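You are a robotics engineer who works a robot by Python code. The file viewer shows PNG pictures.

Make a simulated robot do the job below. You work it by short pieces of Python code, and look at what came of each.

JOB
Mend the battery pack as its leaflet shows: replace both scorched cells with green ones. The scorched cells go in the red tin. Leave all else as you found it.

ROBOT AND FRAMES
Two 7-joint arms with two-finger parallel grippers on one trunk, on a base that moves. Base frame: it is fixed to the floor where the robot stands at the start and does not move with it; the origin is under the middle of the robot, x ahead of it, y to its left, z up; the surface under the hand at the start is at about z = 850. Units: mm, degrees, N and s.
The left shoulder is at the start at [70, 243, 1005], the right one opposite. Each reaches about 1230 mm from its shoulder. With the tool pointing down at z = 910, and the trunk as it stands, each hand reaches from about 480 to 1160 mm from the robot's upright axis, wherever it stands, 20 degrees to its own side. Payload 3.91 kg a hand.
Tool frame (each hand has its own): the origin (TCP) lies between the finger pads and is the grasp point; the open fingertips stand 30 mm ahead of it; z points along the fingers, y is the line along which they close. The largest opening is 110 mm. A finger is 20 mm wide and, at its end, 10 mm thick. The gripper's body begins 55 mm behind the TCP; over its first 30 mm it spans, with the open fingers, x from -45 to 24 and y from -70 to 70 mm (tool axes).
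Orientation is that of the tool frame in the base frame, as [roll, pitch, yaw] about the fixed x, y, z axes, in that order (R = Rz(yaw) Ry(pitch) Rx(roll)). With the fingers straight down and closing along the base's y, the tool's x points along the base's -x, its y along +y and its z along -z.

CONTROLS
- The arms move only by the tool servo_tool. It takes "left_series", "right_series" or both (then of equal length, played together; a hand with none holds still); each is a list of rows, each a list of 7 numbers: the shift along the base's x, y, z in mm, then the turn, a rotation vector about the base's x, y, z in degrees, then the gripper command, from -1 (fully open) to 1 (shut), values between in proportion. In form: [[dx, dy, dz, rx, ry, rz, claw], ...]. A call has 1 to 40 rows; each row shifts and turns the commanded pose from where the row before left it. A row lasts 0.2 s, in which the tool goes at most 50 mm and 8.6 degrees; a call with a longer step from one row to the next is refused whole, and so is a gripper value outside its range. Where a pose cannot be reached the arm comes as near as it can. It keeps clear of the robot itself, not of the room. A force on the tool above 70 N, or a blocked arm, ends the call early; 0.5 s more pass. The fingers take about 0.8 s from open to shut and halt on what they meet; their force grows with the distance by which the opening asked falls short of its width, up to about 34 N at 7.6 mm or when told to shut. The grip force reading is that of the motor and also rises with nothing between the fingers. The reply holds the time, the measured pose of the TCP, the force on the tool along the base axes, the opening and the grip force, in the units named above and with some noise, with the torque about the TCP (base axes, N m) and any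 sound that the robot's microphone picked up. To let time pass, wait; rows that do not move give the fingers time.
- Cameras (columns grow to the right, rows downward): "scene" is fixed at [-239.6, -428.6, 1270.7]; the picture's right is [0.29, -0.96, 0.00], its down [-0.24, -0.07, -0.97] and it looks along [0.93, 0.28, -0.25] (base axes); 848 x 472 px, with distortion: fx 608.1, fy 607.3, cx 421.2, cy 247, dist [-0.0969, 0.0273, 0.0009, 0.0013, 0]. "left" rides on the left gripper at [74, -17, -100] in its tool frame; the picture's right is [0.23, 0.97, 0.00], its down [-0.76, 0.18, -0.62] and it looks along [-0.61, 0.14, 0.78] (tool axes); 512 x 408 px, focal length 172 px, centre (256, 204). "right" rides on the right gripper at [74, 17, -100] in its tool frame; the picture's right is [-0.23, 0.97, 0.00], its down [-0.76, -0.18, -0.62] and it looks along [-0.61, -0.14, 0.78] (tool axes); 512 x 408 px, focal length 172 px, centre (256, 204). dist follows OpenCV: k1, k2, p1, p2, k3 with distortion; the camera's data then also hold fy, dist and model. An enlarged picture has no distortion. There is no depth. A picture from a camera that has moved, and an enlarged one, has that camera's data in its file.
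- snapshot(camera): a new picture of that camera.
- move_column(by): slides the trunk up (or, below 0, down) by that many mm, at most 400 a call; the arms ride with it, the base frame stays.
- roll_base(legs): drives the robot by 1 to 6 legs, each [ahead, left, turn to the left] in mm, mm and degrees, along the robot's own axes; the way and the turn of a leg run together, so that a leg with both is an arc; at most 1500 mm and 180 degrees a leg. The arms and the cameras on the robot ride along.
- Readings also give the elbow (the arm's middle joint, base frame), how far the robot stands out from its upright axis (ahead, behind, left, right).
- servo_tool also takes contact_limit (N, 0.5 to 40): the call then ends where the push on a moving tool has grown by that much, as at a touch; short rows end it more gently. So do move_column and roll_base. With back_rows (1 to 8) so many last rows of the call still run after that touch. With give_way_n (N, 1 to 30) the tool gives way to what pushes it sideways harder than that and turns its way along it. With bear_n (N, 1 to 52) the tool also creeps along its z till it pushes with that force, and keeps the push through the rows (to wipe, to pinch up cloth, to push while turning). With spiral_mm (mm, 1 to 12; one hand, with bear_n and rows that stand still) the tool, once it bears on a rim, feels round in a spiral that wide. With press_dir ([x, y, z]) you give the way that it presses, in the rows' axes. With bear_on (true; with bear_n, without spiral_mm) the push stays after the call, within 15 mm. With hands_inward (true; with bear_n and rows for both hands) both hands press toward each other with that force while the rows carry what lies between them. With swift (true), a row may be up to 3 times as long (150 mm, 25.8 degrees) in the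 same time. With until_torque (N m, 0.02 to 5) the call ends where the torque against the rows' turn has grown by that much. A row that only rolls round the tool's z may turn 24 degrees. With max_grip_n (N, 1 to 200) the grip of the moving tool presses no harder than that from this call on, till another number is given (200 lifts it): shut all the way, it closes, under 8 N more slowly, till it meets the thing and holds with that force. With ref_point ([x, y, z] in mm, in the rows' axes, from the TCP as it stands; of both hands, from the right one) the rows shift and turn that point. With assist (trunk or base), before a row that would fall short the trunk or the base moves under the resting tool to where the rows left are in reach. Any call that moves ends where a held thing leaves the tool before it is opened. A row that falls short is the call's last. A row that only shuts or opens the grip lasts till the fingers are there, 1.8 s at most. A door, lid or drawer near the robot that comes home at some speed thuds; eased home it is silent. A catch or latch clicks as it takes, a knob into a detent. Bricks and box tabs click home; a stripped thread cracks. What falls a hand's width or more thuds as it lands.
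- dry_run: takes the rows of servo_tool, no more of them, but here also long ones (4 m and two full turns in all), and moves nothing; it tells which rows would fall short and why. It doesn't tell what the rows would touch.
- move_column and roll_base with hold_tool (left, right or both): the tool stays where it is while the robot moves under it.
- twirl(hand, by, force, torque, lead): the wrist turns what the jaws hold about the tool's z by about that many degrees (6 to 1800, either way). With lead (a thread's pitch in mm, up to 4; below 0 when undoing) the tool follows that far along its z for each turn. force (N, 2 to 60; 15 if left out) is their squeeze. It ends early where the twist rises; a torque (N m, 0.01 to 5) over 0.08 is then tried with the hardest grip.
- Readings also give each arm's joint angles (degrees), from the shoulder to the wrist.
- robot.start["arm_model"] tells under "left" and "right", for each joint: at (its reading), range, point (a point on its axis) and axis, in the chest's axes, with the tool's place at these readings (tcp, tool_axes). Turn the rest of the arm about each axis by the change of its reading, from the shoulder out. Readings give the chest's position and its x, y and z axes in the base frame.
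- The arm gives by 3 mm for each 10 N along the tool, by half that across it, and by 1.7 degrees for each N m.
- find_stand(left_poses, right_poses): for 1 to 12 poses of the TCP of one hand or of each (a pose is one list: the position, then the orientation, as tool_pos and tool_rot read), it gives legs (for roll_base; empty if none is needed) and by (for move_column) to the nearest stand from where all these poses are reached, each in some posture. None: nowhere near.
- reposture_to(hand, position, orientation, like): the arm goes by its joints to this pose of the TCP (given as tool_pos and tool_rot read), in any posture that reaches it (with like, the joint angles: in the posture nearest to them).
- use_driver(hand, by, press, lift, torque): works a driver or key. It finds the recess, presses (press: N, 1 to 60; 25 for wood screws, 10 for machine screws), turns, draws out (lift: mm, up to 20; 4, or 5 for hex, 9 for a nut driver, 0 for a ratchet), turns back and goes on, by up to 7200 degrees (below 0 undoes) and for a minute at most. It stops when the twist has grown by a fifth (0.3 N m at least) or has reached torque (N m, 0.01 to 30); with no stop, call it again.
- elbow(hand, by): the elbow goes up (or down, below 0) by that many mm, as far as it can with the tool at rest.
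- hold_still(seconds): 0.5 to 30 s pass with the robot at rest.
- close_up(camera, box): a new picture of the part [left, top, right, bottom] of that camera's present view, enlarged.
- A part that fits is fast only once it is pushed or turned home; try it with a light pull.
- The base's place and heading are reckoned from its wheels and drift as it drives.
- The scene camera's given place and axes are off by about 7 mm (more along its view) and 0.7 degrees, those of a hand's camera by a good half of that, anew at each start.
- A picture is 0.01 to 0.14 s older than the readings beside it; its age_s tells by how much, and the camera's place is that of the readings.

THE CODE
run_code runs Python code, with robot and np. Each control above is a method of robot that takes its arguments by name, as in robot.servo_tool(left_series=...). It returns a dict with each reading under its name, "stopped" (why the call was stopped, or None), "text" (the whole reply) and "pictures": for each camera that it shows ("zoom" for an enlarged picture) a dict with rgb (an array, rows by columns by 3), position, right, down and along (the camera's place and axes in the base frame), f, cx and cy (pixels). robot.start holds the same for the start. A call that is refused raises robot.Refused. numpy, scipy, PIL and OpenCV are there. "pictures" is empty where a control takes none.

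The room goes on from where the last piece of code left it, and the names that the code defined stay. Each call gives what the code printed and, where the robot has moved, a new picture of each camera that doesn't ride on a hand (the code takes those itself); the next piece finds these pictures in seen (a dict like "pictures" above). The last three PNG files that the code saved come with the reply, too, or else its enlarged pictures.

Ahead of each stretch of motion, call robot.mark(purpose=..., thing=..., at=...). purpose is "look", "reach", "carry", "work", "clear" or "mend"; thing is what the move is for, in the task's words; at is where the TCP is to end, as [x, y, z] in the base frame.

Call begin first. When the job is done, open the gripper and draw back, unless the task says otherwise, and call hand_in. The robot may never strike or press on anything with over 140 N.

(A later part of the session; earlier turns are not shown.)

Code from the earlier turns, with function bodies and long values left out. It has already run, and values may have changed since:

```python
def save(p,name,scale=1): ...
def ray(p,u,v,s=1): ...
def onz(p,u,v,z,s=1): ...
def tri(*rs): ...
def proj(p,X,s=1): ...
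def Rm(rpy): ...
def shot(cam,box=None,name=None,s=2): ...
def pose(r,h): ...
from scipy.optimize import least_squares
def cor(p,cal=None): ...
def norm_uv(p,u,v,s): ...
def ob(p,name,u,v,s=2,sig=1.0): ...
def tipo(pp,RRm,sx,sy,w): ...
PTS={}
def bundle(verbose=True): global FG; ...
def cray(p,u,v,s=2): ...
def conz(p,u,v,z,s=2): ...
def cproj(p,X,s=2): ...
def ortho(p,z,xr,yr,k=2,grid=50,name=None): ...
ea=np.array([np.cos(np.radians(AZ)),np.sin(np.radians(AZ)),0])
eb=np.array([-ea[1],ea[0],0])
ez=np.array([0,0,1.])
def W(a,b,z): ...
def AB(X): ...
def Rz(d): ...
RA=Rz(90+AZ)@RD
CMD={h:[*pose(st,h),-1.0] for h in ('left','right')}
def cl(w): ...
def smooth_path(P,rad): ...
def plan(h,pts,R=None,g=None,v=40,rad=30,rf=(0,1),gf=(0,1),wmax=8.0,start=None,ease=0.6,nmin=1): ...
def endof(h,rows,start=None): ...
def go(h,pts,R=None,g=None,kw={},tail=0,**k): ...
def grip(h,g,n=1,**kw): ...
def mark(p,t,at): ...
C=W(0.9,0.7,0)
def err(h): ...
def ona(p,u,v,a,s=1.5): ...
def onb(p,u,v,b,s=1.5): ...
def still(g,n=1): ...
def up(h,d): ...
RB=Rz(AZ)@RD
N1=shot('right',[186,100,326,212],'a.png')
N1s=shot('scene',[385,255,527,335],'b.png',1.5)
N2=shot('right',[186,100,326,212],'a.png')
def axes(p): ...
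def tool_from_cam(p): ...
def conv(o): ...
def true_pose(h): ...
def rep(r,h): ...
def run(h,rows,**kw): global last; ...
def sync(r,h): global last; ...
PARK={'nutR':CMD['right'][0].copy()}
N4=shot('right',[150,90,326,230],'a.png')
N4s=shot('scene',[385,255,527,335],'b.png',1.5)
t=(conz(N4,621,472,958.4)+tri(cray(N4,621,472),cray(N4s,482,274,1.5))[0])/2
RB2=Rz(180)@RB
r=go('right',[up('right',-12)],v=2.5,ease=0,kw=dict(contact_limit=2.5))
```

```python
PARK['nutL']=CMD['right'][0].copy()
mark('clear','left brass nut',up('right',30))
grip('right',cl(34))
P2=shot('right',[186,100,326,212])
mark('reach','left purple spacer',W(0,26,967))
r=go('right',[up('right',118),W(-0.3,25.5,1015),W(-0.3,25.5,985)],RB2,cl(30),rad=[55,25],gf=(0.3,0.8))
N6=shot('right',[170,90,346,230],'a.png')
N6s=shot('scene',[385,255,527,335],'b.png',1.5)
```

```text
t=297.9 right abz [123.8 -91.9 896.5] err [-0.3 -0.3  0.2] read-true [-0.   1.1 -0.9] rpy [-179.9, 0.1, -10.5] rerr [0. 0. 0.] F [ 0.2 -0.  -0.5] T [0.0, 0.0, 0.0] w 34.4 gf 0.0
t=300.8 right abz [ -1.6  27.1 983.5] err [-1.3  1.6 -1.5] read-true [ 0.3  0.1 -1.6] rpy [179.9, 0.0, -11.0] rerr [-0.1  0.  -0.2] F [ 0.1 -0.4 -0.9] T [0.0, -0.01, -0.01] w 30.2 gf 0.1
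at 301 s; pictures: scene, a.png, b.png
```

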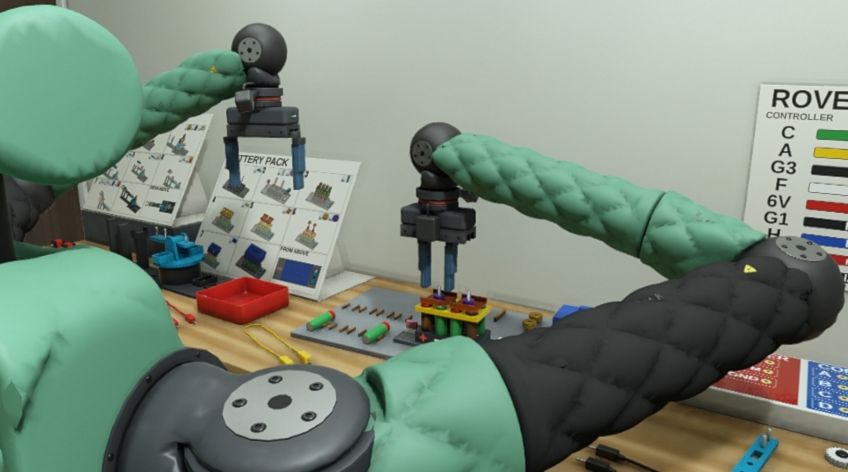

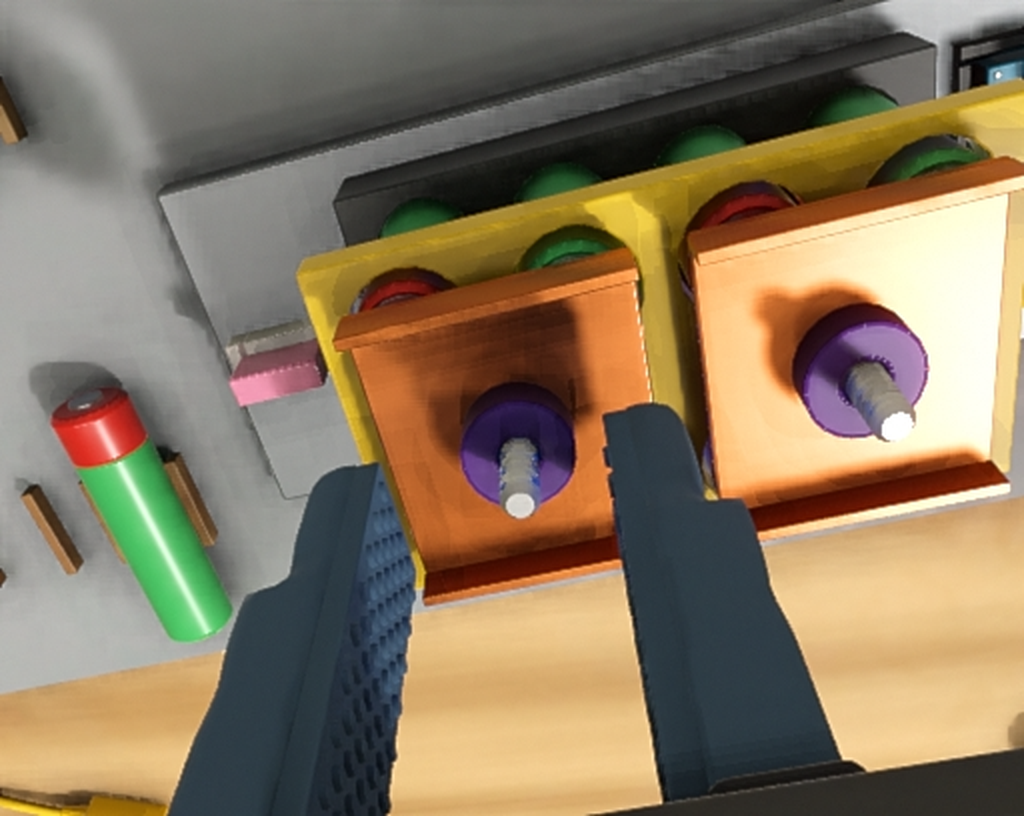

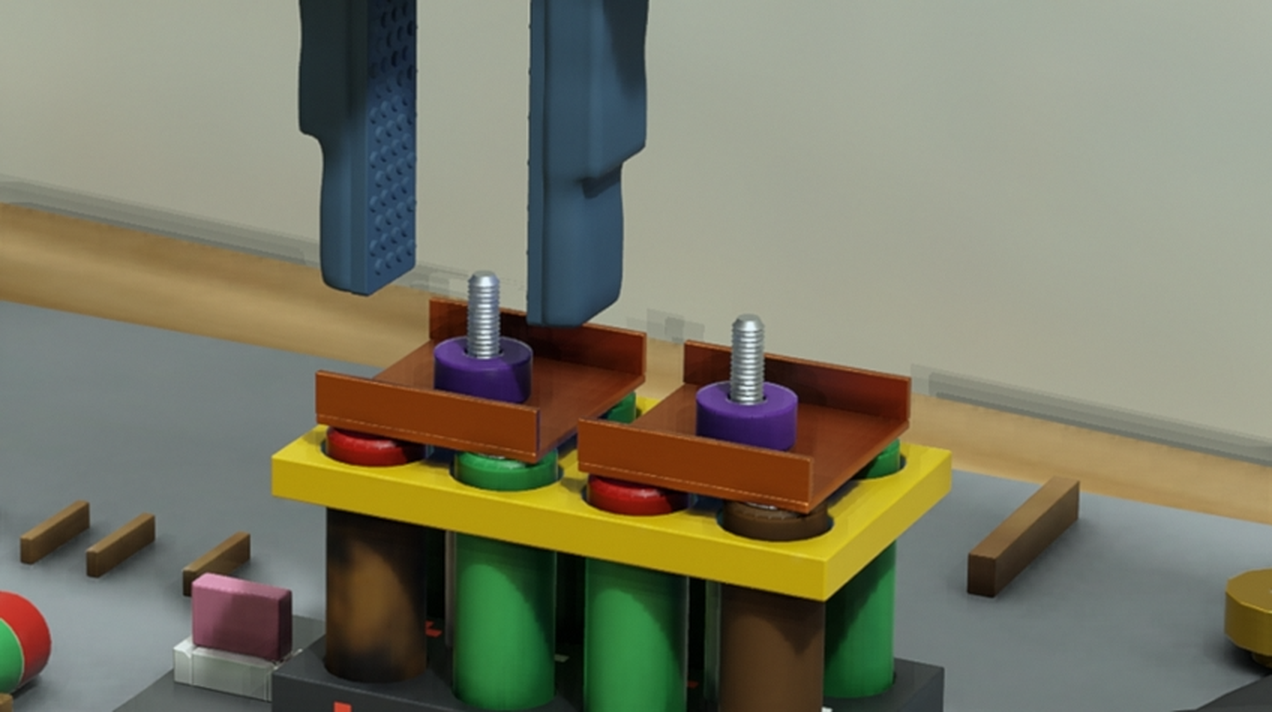

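```python
MOD={'studL':(0,26,958.4),'studR':(0,-26,958.4)}
for nm,(a_,b_,z_) in {'b':(35.7,91.6,867.6),'k':(29.2,54,885.4),'y':(29.8,54,928.2)}.items():
    for s1,sa in (('F',-1),('B',1)):
        for s2,sb in (('L',1),('R',-1)): MOD[nm+s1+s2]=(sa*a_,sb*b_,z_)
MOD.update(p1=(-29.6,39,877),m1=(-29.6,13,877),p2=(-29.6,-13,877),m2=(-29.6,-39,877),chip=tuple(AB(PTS['chip'])-[0.2,0.3,0]))
def locate(p,obs,s=2,yaw=True,verbose=True):
    # shift (and yaw) of the pack in this picture's own frame
    def res(x):
        Rr=Rz(x[3]) if yaw else np.eye(3); o=[]
        for n,uv in obs.items():
            X=C+Rr@(W(*MOD[n])-C)+x[0]*ea+x[1]*eb+x[2]*ez
            o+=list((cproj(p,X,s)-uv)/2.0)
        return np.array(o+[x[2]/1.0,x[3]/1.0])
    so=least_squares(res,np.zeros(4),loss='soft_l1'); x=so.x
    if verbose:
        print('pack shift',np.round(x,2).tolist(),'res px',dict(zip(obs,np.round(res(x)[:-2].reshape(-1,2)*2).tolist())))
        if p['cam']!='scene': print('tool in pack frame',AB(C+Rz(-x[3])@(tool_from_cam(p)[0]-C-x[0]*ea-x[1]*eb-x[2]*ez)))
    return x
def PW(x,a,b,z): return C+Rz(x[3])@(W(a,b,z)-C)+x[0]*ea+x[1]*eb+x[2]*ez
x=locate(N6,dict(studL=(519,504),studR=(896,427),bBL=(160,195),kBL=(334,201),yBL=(297,274),kBR=(935,46),bFL=(283,498)))
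locate(N4,dict(studL=(621,472),studR=(308,540),bFR=(65,248),bFL=(908,19),bBL=(923,366),yFL=(751,177),yFR=(128,335),p1=(649,131),m1=(523,164),p2=(401,196),m2=(284,227)))
locate(N1,dict(studL=(951,432),studR=(521,518),chip=(243,347),bFR=(103,163),bBR=(245,528),p1=(893,11),m1=(723,54),p2=(560,95),m2=(402,135),kFR=(310,172),yFR=(268,252),yBR=(393,629)))
locate(N2,dict(studL=(86,680),studR=(515,592),chip=(833,274),bFR=(924,418),yBR=(699,180)))
locate(N6s,dict(studL=(484,274),studR=(748,318),yFL=(272,456),yFR=(825,558),yBR=(952,450),kFL=(272,672)),1.5)
locate(N1s,dict(studL=(479,274),studR=(742,318),yFL=(267,456),yFR=(819,557),yBR=(946,450),kFL=(267,672)),1.5)
```

```text
pack shift [-0.34, -1.54, -0.18, -0.19] res px {'studL': [3.0, -0.0], 'studR': [0.0, -1.0], 'bBL': [-3.0, -3.0], 'kBL': [-1.0, 3.0], 'yBL': [-1.0, 0.0], 'kBR': [-0.0, 2.0], 'bFL': [2.0, -0.0]}
tool in pack frame [ -1.4  28.7 983.7]
pack shift [-0.9, 0.08, -1.0, -0.08] res px {'studL': [1.0, 1.0], 'studR': [1.0, -0.0], 'bFR': [-3.0, -2.0], 'bFL': [-2.0, -1.0], 'bBL': [-0.0, -1.0], 'yFL': [1.0, -2.0], 'yFR': [-2.0, -1.0], 'p1': [0.0, 1.0], 'm1': [0.0, 2.0], 'p2': [1.0, 2.0], 'm2': [0.0, 2.0]}
tool in pack frame [ -0.1  26.  996.9]
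pack shift [-0.11, 0.68, 0.85, -0.17] res px {'studL': [3.0, -4.0], 'studR': [3.0, -1.0], 'chip': [-1.0, -2.0], 'bFR': [-3.0, -2.0], 'bBR': [2.0, -1.0], 'p1': [-1.0, 2.0], 'm1': [-0.0, 2.0], 'p2': [-0.0, 2.0], 'm2': [1.0, 2.0], 'kFR': [-1.0, 3.0], 'yFR': [-2.0, 1.0], 'yBR': [-0.0, -1.0]}
tool in pack frame [ -0.2 -26.7 997.7]
pack shift [0.14, 0.46, 0.07, -0.05] res px {'studL': [-0.0, 1.0], 'studR': [3.0, -0.0], 'chip': [-1.0, 2.0], 'bFR': [-1.0, -0.0], 'yBR': [-0.0, -2.0]}
tool in pack frame [ -0.7 -26.  978. ]
pack shift [1.5, -0.14, -0.82, -0.44] res px {'studL': [-0.0, -1.0], 'studR': [-0.0, -2.0], 'yFL': [-1.0, -0.0], 'yFR': [-0.0, 1.0], 'yBR': [1.0, 0.0], 'kFL': [1.0, 3.0]}
pack shift [2.03, 1.18, -1.17, -0.43] res px {'studL': [-0.0, -1.0], 'studR': [-0.0, -2.0], 'yFL': [-1.0, -1.0], 'yFR': [-0.0, 1.0], 'yBR': [1.0, -0.0], 'kFL': [1.0, 3.0]}
at 301 s; pictures: none, as the robot has not moved
```

```python
t=PW(x,0,26,967.0)
r=go('right',[t+[0,0,8],t],RB2,v=8,rad=5,tail=1)
r=grip('right',1,max_grip_n=12)
G1=shot('right',[186,100,326,212],'a.png')
G1s=shot('scene',[385,255,527,335],'b.png',1.5)
```

```text
t=301.9 right abz [ -0.3  23.7 966.3] err [-0.  -0.8 -0.5] read-true [1.2 0.2 1. ] rpy [179.9, 0.0, -11.0] rerr [-0.1  0.  -0.1] F [-0.2  0.2 -0.1] T [0.01, 0.02, -0.02] w 30.2 gf 0.0
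t=303.6 right abz [ -0.8  25.1 965.8] err [-0.6  1.4 -0.5] read-true [ 1.9 -1.   1.1] rpy [179.8, -0.2, -11.1] rerr [-0.2 -0.2 -0. ] F [-0.1 -0.2  0.1] T [0.02, 0.01, 0.01] w 17.3 gf 10.5
at 304 s; pictures: scene, a.png, b.png
```

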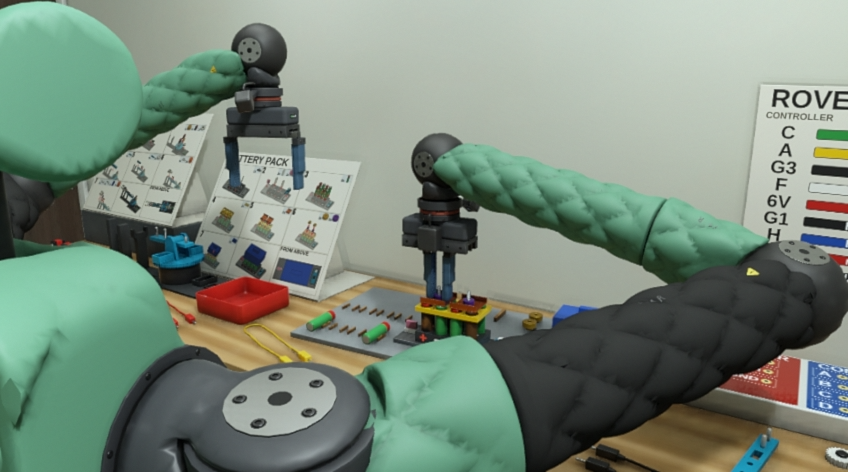

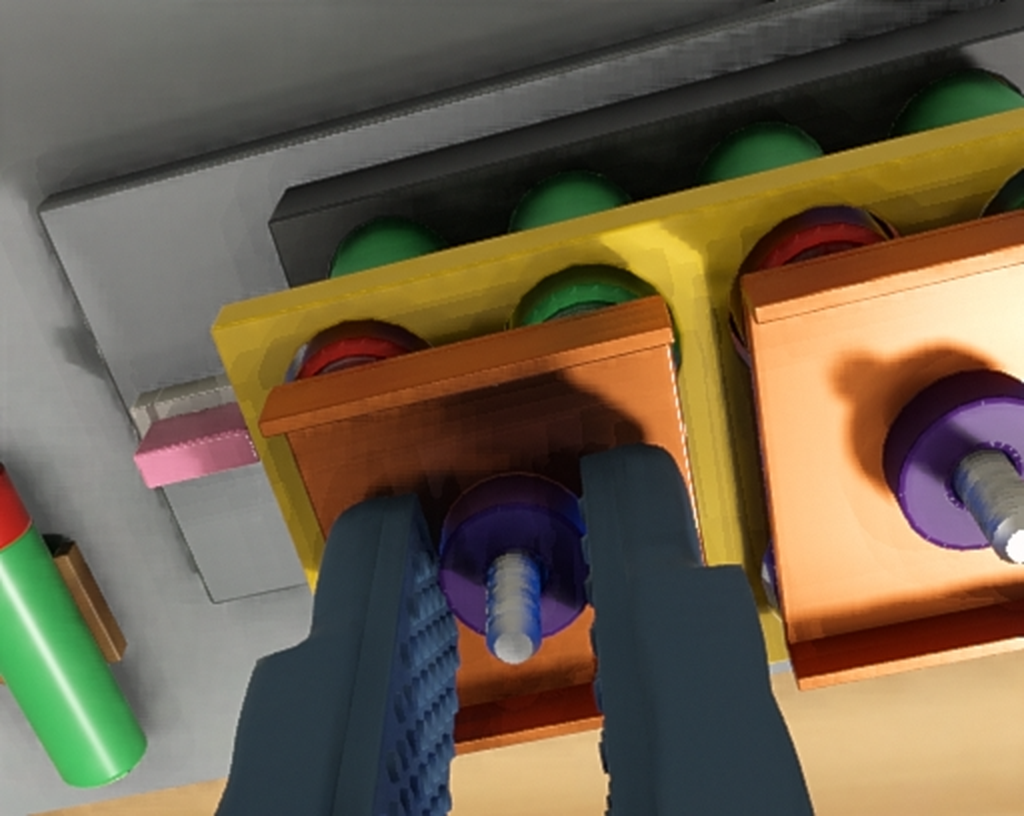

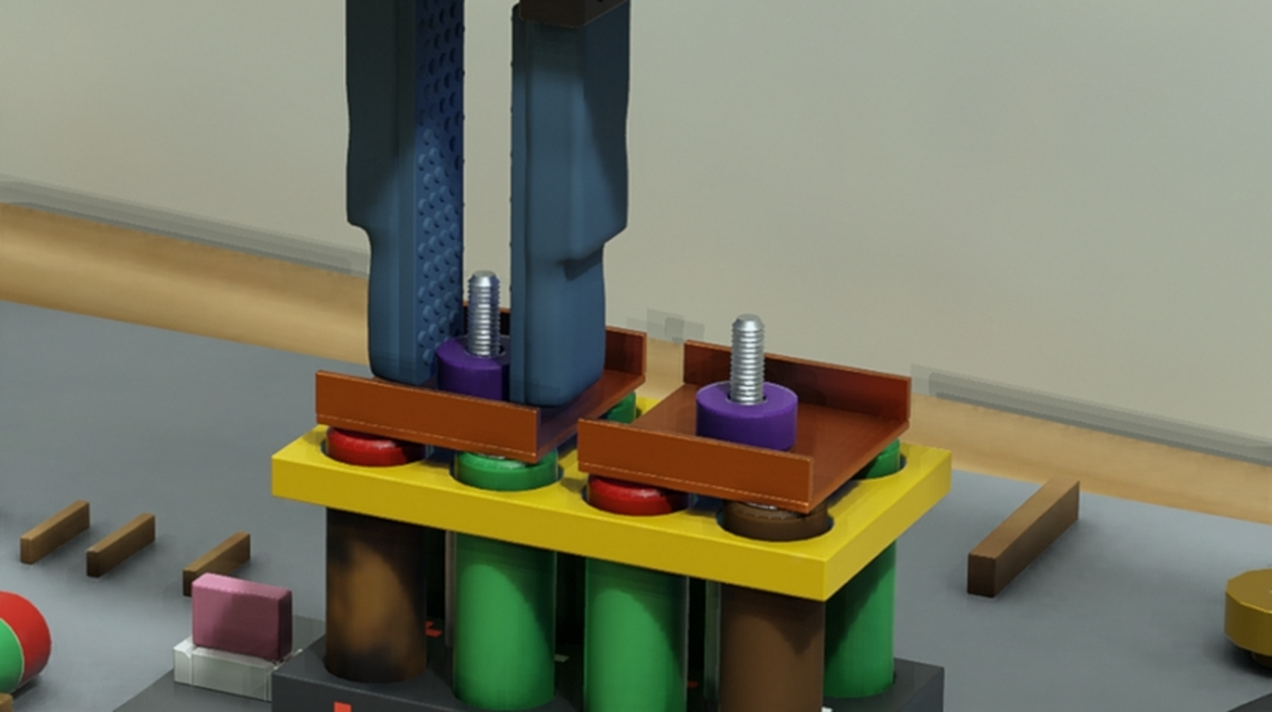

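```python
def setdown(h,d=12,lim=2.5): return go(h,[up(h,-d)],v=2.5,ease=0,kw=dict(contact_limit=lim))
HOME={'spL':CMD['right'][0].copy()}
mark('carry','left purple spacer',W(88,-50,891))
r=go('right',[up('right',28)],v=5,ease=0,kw=dict(contact_limit=5))
if not r['stopped']:
    r=go('right',[up('right',15),W(88,-50,1009),W(88,-50,897)],RB2,rad=[12,30])
    r=setdown('right')
P3=shot('right',[186,100,326,212],'a.png')
```

```text
t=305.2 right abz [ -0.7  24.1 995.6] err [ 0.1 -1.   1.8] read-true [ 1.5  1.1 -0. ] rpy [179.8, -0.2, -11.0] rerr [ 0.1  0.1 -0. ] F [ 0.5 -0.2  1.5] T [0.02, -0.02, -0.02] w 17.3 gf 9.9
t=307.5 right abz [ 87.9 -51.2 896.9] err [-0.1 -1.2 -0.1] read-true [ 0.6 -0.9 -0. ] rpy [-179.8, 0.1, -10.4] rerr [0.3 0.1 0.4] F [-0.7  1.   0. ] T [0.02, 0.02, -0.03] w 17.3 gf 10.3
t=308.8 right abz [ 89.4 -49.3 892. ] err [1.5 1.9 7.1] read-true [ 1.1 -0.8  0.7] rpy [-179.7, 0.2, -10.4] rerr [-0.1 -0.1  0. ] F [-0.1  0.8  0.1] T [-0.04, 0.0, -0.01] w 17.3 gf 10.0
    ["stopped in row 4 (right hand): the force on the tool changed by as much as was asked; the commanded pose now lies on the row's line, as far along as the tool got"]
at 309 s; pictures: scene, a.png
```

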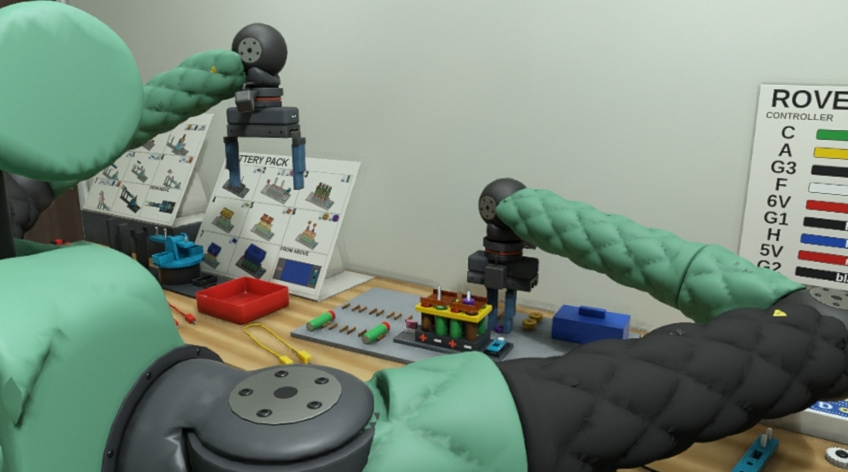

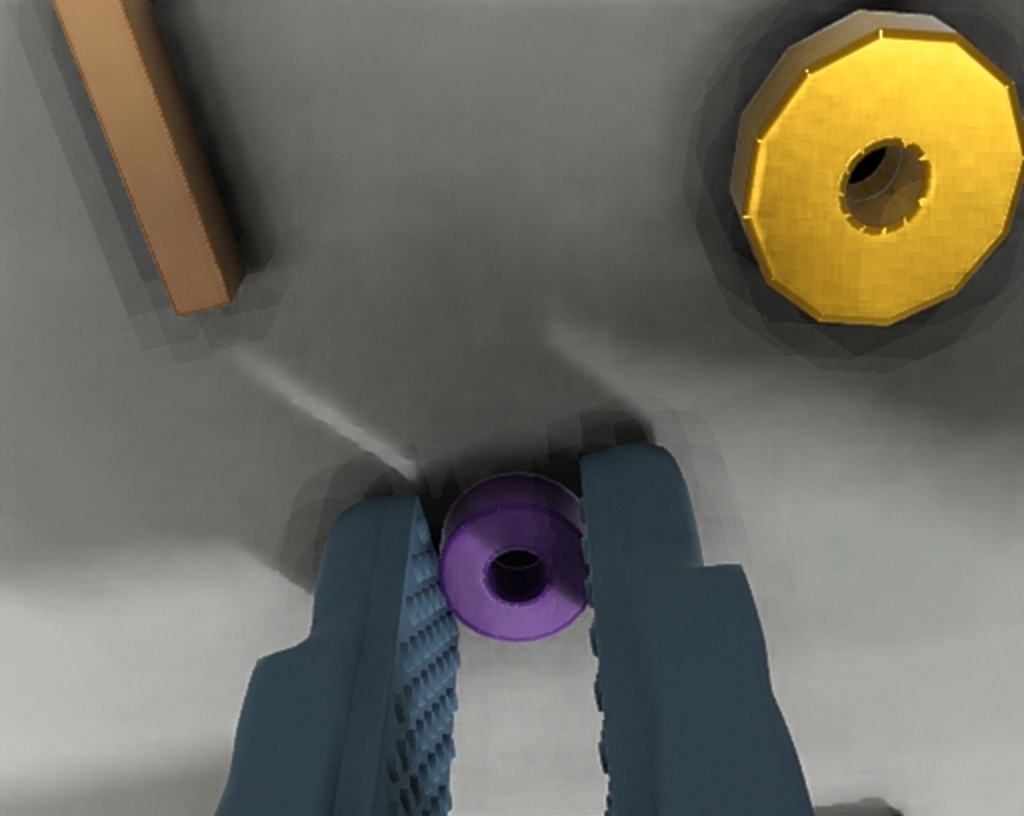

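```python
PARK['spL']=CMD['right'][0].copy()
mark('clear','left purple spacer',up('right',30))
grip('right',cl(30))
mark('reach','right purple spacer',W(0,-26,967))
r=go('right',[up('right',118),W(-0.3,-26.5,1010),W(-0.3,-26.5,980)],RB2,rad=[40,22])
N7=shot('right',[170,90,346,230],'a.png')
```

```text
t=309.3 right abz [ 89.2 -49.6 892.4] err [-0.3 -0.3  0.4] read-true [ 1.1 -0.8  0.7] rpy [-179.7, 0.2, -10.4] rerr [0.1 0.1 0. ] F [0.2 0.2 0.1] T [-0.01, -0.01, -0.02] w 30.4 gf 0.1
t=311.6 right abz [ -1.2 -26.6 979.4] err [-0.9 -0.1 -0.6] read-true [ 1.1 -0.6  0.2] rpy [180.0, -0.1, -10.9] rerr [-0.2 -0.1 -0.2] F [-0.5 -0.4  0.6] T [0.02, 0.05, 0.01] w 30.4 gf 0.2
at 312 s; pictures: scene, a.png
```

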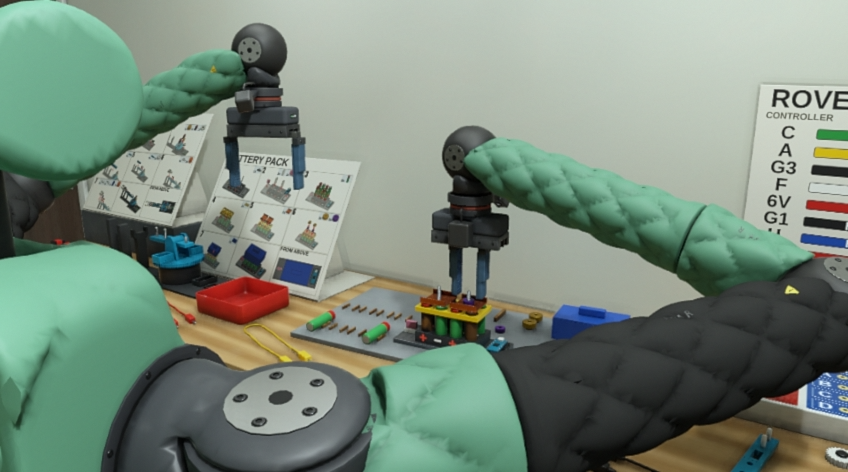

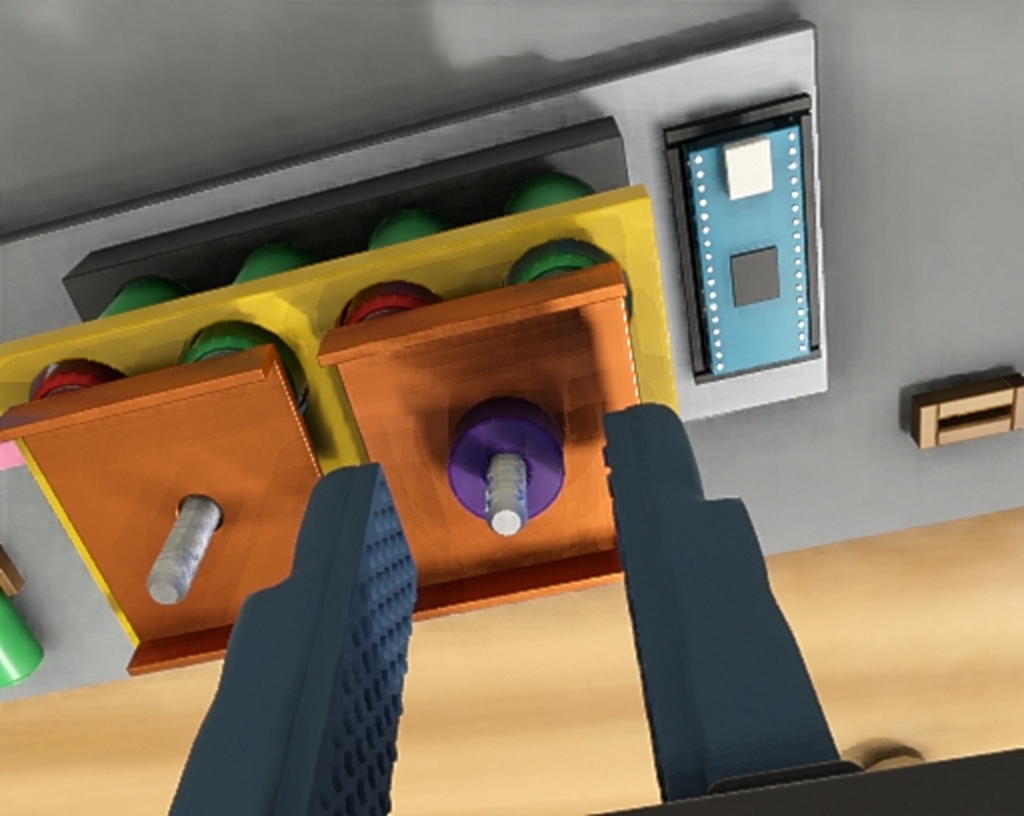

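```python
x=locate(N7,dict(studR=(506,522),studL=(163,592),chip=(755,276),bBR=(816,26),bFR=(827,391),yBR=(649,197),kBL=(63,280),kBR=(622,137)))
t=PW(x,0,-26,967.0)
r=go('right',[t],RB2,v=7,tail=1)
r=grip('right',1,max_grip_n=12)
G2=shot('right',[186,100,326,212],'b.png')
HOME['spR']=CMD['right'][0].copy()
if 16<r['right_width']<19:
    mark('carry','right purple spacer',W(86,-96,891))
    r=go('right',[up('right',28)],v=5,ease=0,kw=dict(contact_limit=5))
    if not r['stopped']:
        r=go('right',[up('right',15),W(86,-96,1009),W(86,-96,897)],RB2,rad=[12,30])
        r=setdown('right')
P4=shot('right',[186,100,326,212],'a.png')
```

```text
pack shift [0.17, -1.09, -0.47, -0.3] res px {'studR': [1.0, 0.0], 'studL': [1.0, 0.0], 'chip': [-1.0, 2.0], 'bBR': [-3.0, -1.0], 'bFR': [-1.0, 0.0], 'yBR': [2.0, -1.0], 'kBL': [-2.0, 0.0], 'kBR': [0.0, -0.0]}
tool in pack frame [ -1.2 -25.5 979.8]
t=312.3 right abz [  0.6 -26.  966.1] err [ 0.6  1.1 -0.4] read-true [ 0.5 -1.7  0.7] rpy [-179.9, -0.1, -11.0] rerr [-0.1 -0.  -0.2] F [-0.2 -0.4  0.3] T [0.0, -0.05, 0.02] w 30.4 gf 0.0
t=314.0 right abz [  1.5 -28.2 965.4] err [ 0.9 -2.2 -0.7] read-true [0.1 0.5 1.6] rpy [-179.8, 0.3, -11.1] rerr [ 0.3  0.3 -0.1] F [ 0.1 -0.1 -0.2] T [0.01, -0.01, -0.05] w 17.2 gf 10.1
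t=315.6 right abz [  0.5 -26.8 995.3] err [-1.   1.4  1.9] read-true [ 0.3 -1.1  1.3] rpy [-179.8, 0.3, -11.1] rerr [ 0.  -0.1  0. ] F [-0.5  0.8 -0.1] T [0.03, -0.02, -0.01] w 17.2 gf 9.9
t=318.0 right abz [ 85.9 -95.6 897.8] err [-0.1  0.4  0.8] read-true [-0.1 -0.6  1.3] rpy [-180.0, -0.3, -10.9] rerr [-0.1 -0.2 -0.1] F [ 0.9 -0.3  0.2] T [0.01, 0.02, 0.02] w 17.2 gf 9.2
t=319.4 right abz [ 85.2 -95.9 892. ] err [-0.7 -0.4  6.2] read-true [ 0.8 -1.  -0.8] rpy [-179.9, -0.3, -10.9] rerr [ 0.1 -0.1  0.1] F [0.2 0.5 0.5] T [0.01, -0.01, 0.0] w 17.2 gf 9.4
    ["stopped in row 5 (right hand): the force on the tool changed by as much as was asked; the commanded pose now lies on the row's line, as far along as the tool got"]
at 319 s; pictures: scene, b.png, a.png
```

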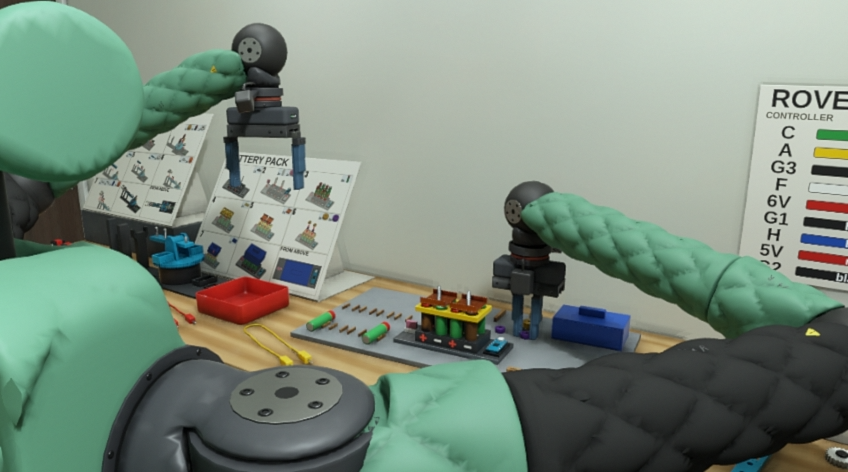

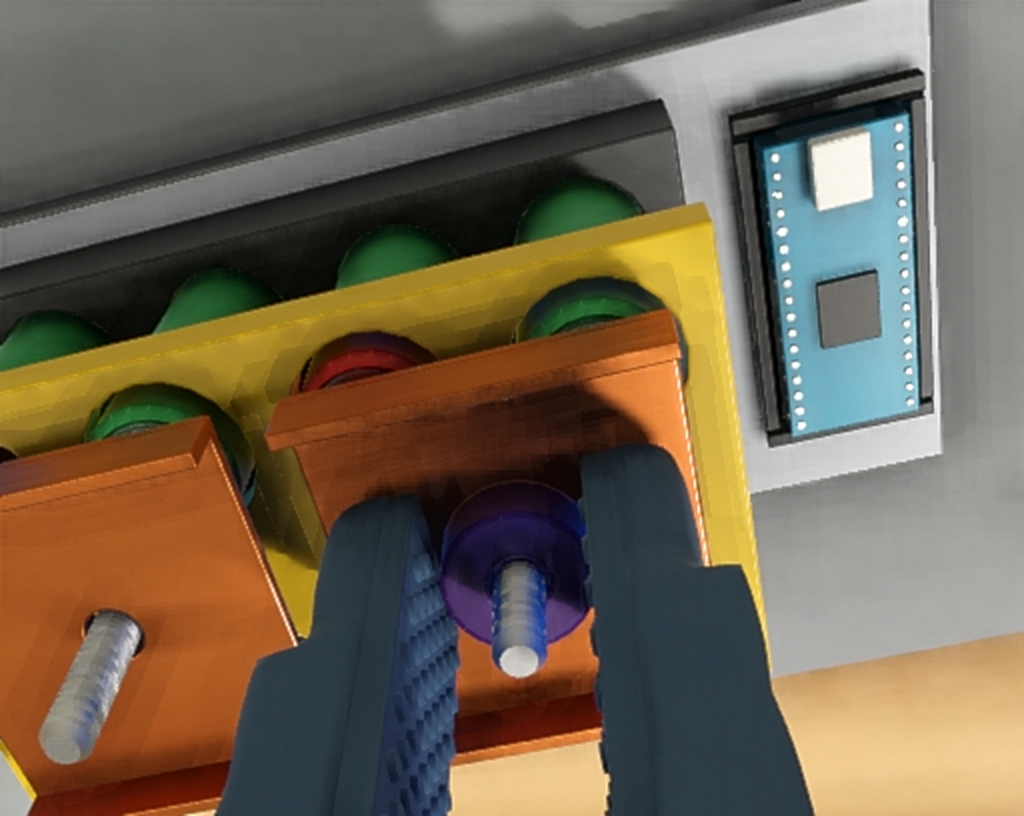

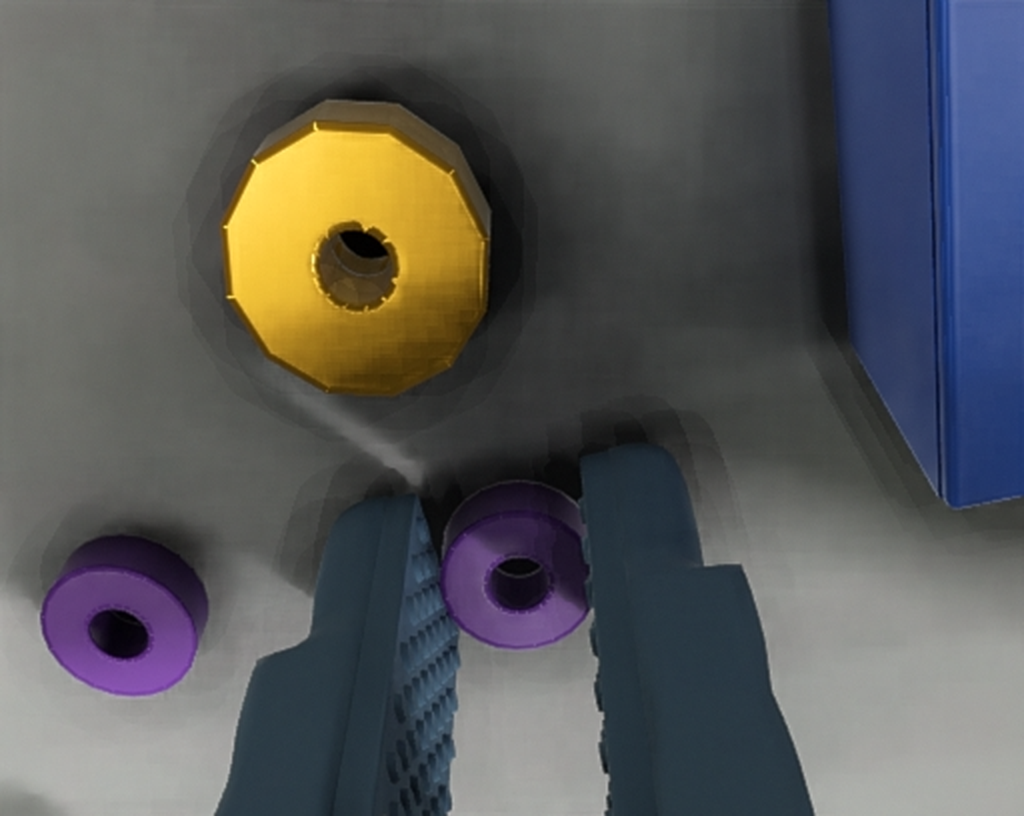

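```python
PARK['spR']=CMD['right'][0].copy()
mark('clear','right purple spacer',up('right',30))
grip('right',cl(30))
mark('reach','left copper plate',W(0,26,964))
r=go('right',[up('right',122),W(-0.3,25.5,1014),W(-0.3,25.5,982)],RA,cl(62),rad=[40,22],rf=(0.25,0.88),gf=(0.25,0.7))
N8=shot('right',[160,90,346,238],'a.png')
```

```text
t=319.9 right abz [ 85.9 -95.5 891.6] err [ 0.8  0.4 -0.4] read-true [-0.  -0.6 -0.3] rpy [-179.9, -0.2, -10.9] rerr [ 0.1 -0.   0.1] F [-0.2 -0.2 -0.4] T [0.0, 0.0, -0.04] w 30.3 gf 0.1
t=325.0 right abz [  1.1  26.7 981.8] err [ 1.4  1.2 -0.2] read-true [ 0.9 -1.7 -0.5] rpy [179.5, -0.1, -100.6] rerr [0.1 0.4 0.1] F [-0.   0.2  0.7] T [-0.01, -0.01, 0.01] w 62.6 gf 0.1
at 325 s; pictures: scene, a.png
```

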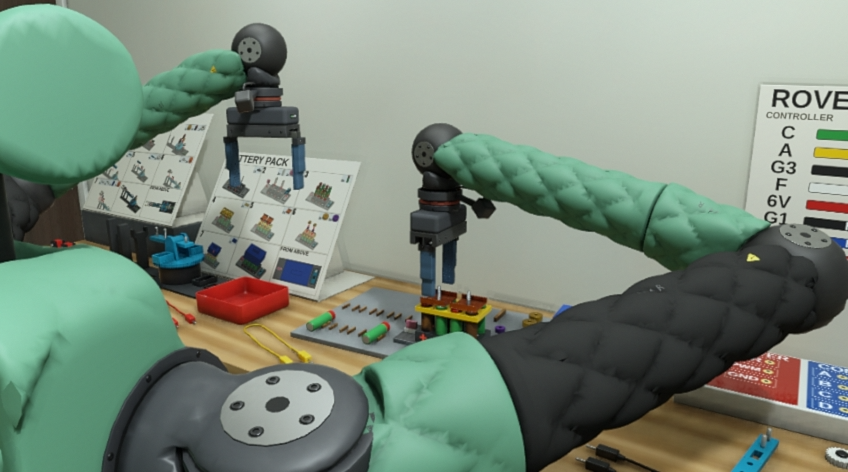

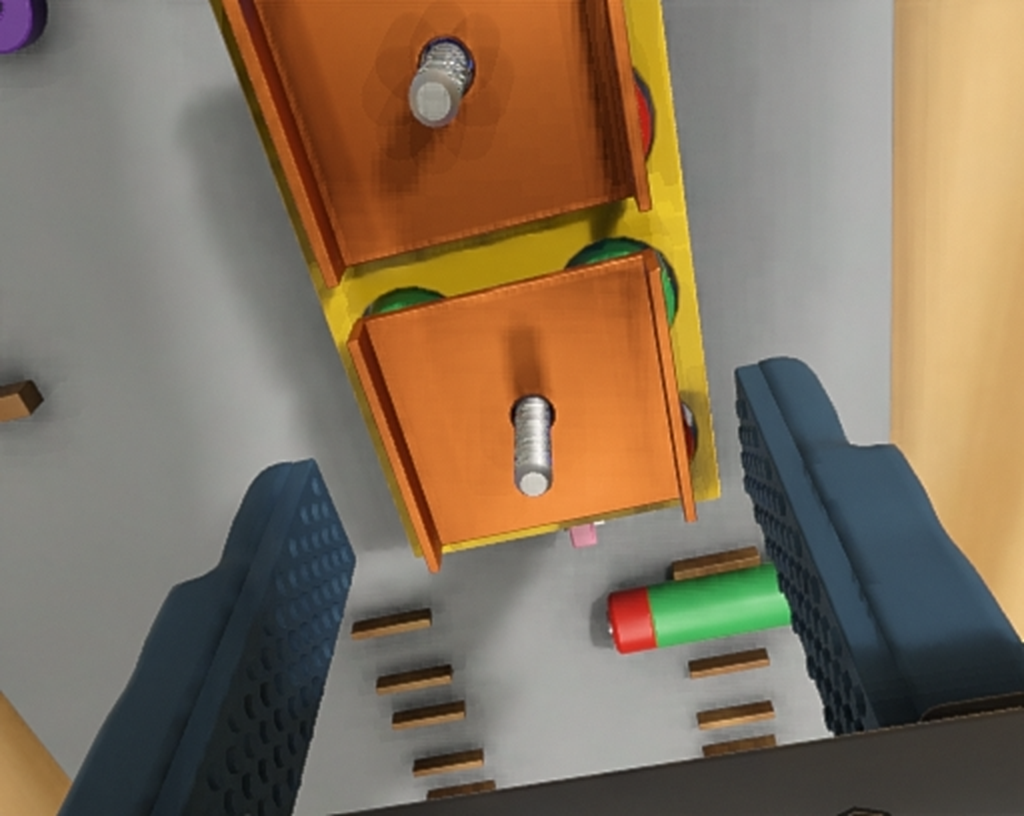

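```python
x=locate(N8,dict(studL=(533,484),studR=(433,101),yFL=(719,496),yBL=(415,554)))
print([AB(conz(N8,*uv,943.3+x[2])-x[0]*ea-x[1]*eb) for uv in ((348,343),(430,572),(697,520),(660,267))])
t=PW(x,0,26,964.0)
r=go('right',[t],RA,v=7,tail=1)
r=grip('right',1,max_grip_n=12)
G3=shot('right',[160,90,346,238],'a.png')
G3s=shot('scene',[385,255,527,335],'b.png',1.5)
```

```text
pack shift [0.59, -1.09, -0.33, -0.08] res px {'studL': [-0.0, -2.0], 'studR': [0.0, -0.0], 'yFL': [-0.0, 1.0], 'yBL': [0.0, 3.0]}
tool in pack frame [  0.4  27.8 982.2]
[array([ 23.7,   4.5, 943. ]), array([ 24. ,  48.1, 943. ]), array([-24.1,  48.3, 943. ]), array([-24. ,   4.1, 943. ])]
t=326.2 right abz [ -0.6  23.2 962.6] err [-1.3 -1.7 -1.1] read-true [ 0.3 -1.4 -0.7] rpy [179.9, 0.4, -100.8] rerr [ 0.2 -0.   0.1] F [ 0.1 -0.6  0.4] T [0.03, 0.0, -0.02] w 62.6 gf 0.2
t=327.7 right abz [  0.1  24.1 962.7] err [0.7 0.9 0. ] read-true [-0.2 -1.5 -0.2] rpy [179.9, 0.1, -100.7] rerr [-0.1  0.1 -0.1] F [ 0.  -0.2  0.5] T [0.0, -0.06, 0.0] w 48.0 gf 9.9
at 328 s; pictures: scene, a.png, b.png
```

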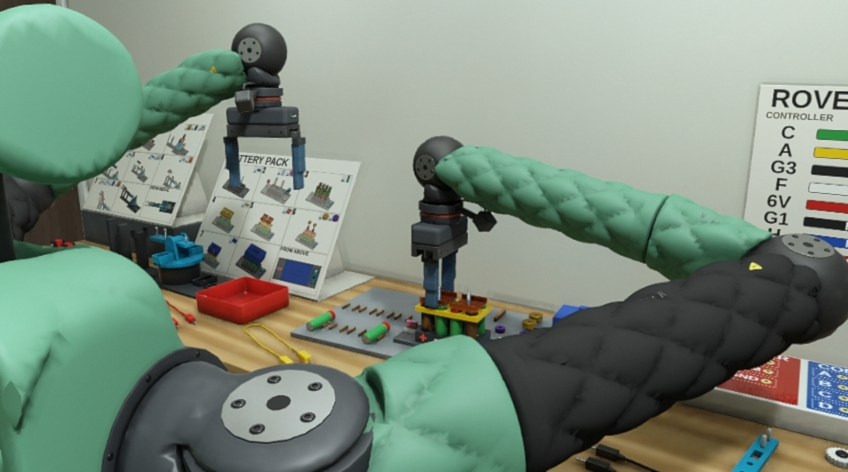

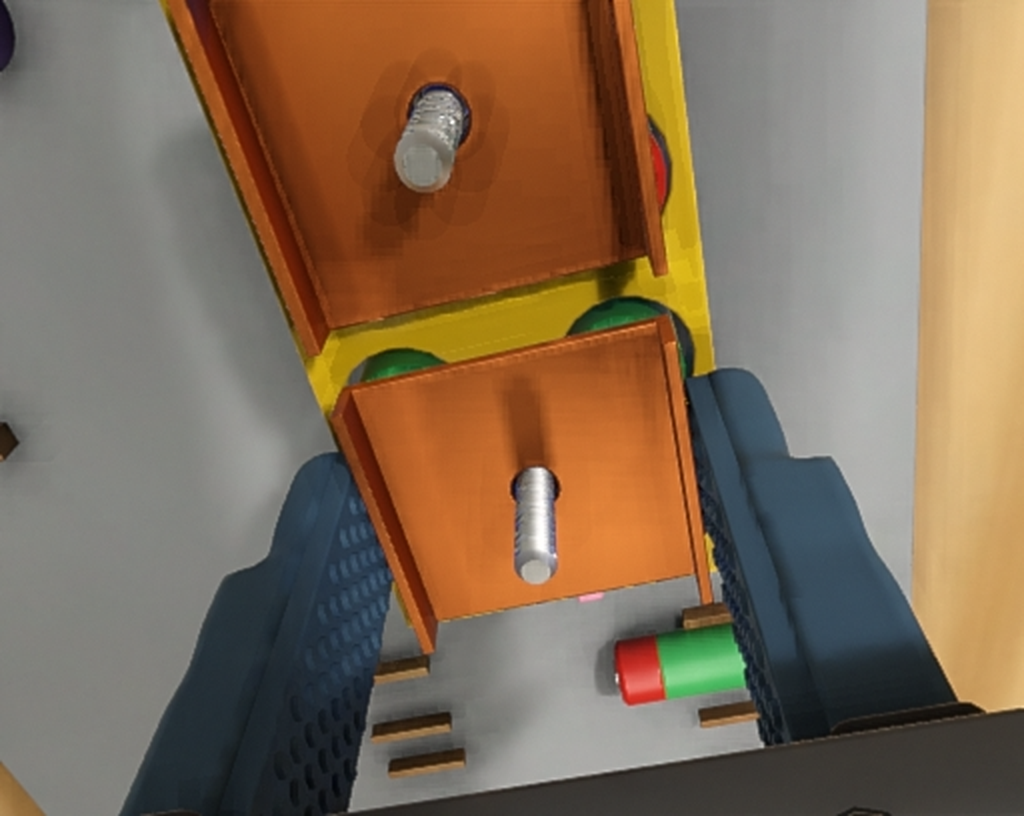

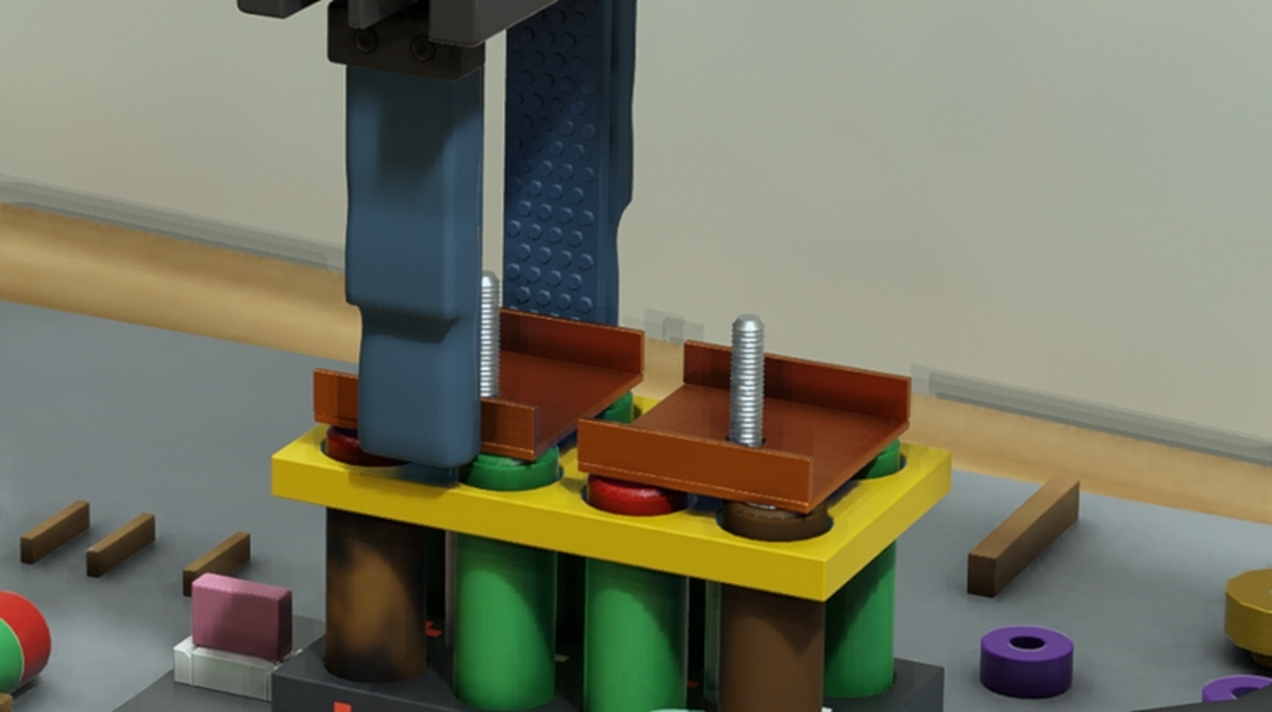

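```python
HOME['cuL']=CMD['right'][0].copy()
mark('carry','left copper plate',W(-33,-174,889))
r=go('right',[up('right',32)],v=5,ease=0,kw=dict(contact_limit=5))
if not r['stopped']:
    r=go('right',[up('right',14),W(-33,-174,1010),W(-33,-174,896)],RA,rad=[12,45])
    r=setdown('right')
P5=shot('right',[160,90,346,238],'a.png')
S5=shot('scene',[385,275,527,355],'b.png',1.5)
```

```text
t=329.0 right abz [  0.3  23.5 971.2] err [  0.3  -0.7 -23.4] read-true [-1.1 -1.4  0.5] rpy [179.8, 0.1, -100.7] rerr [-0.   0.   0.1] F [ 0.4  0.2 -0.1] T [-0.02, -0.01, 0.01] w 47.8 gf 9.5
    ["stopped in row 4 (right hand): the force on the tool changed by as much as was asked; the commanded pose now lies on the row's line, as far along as the tool got"]
at 329 s; pictures: scene, a.png, b.png
```

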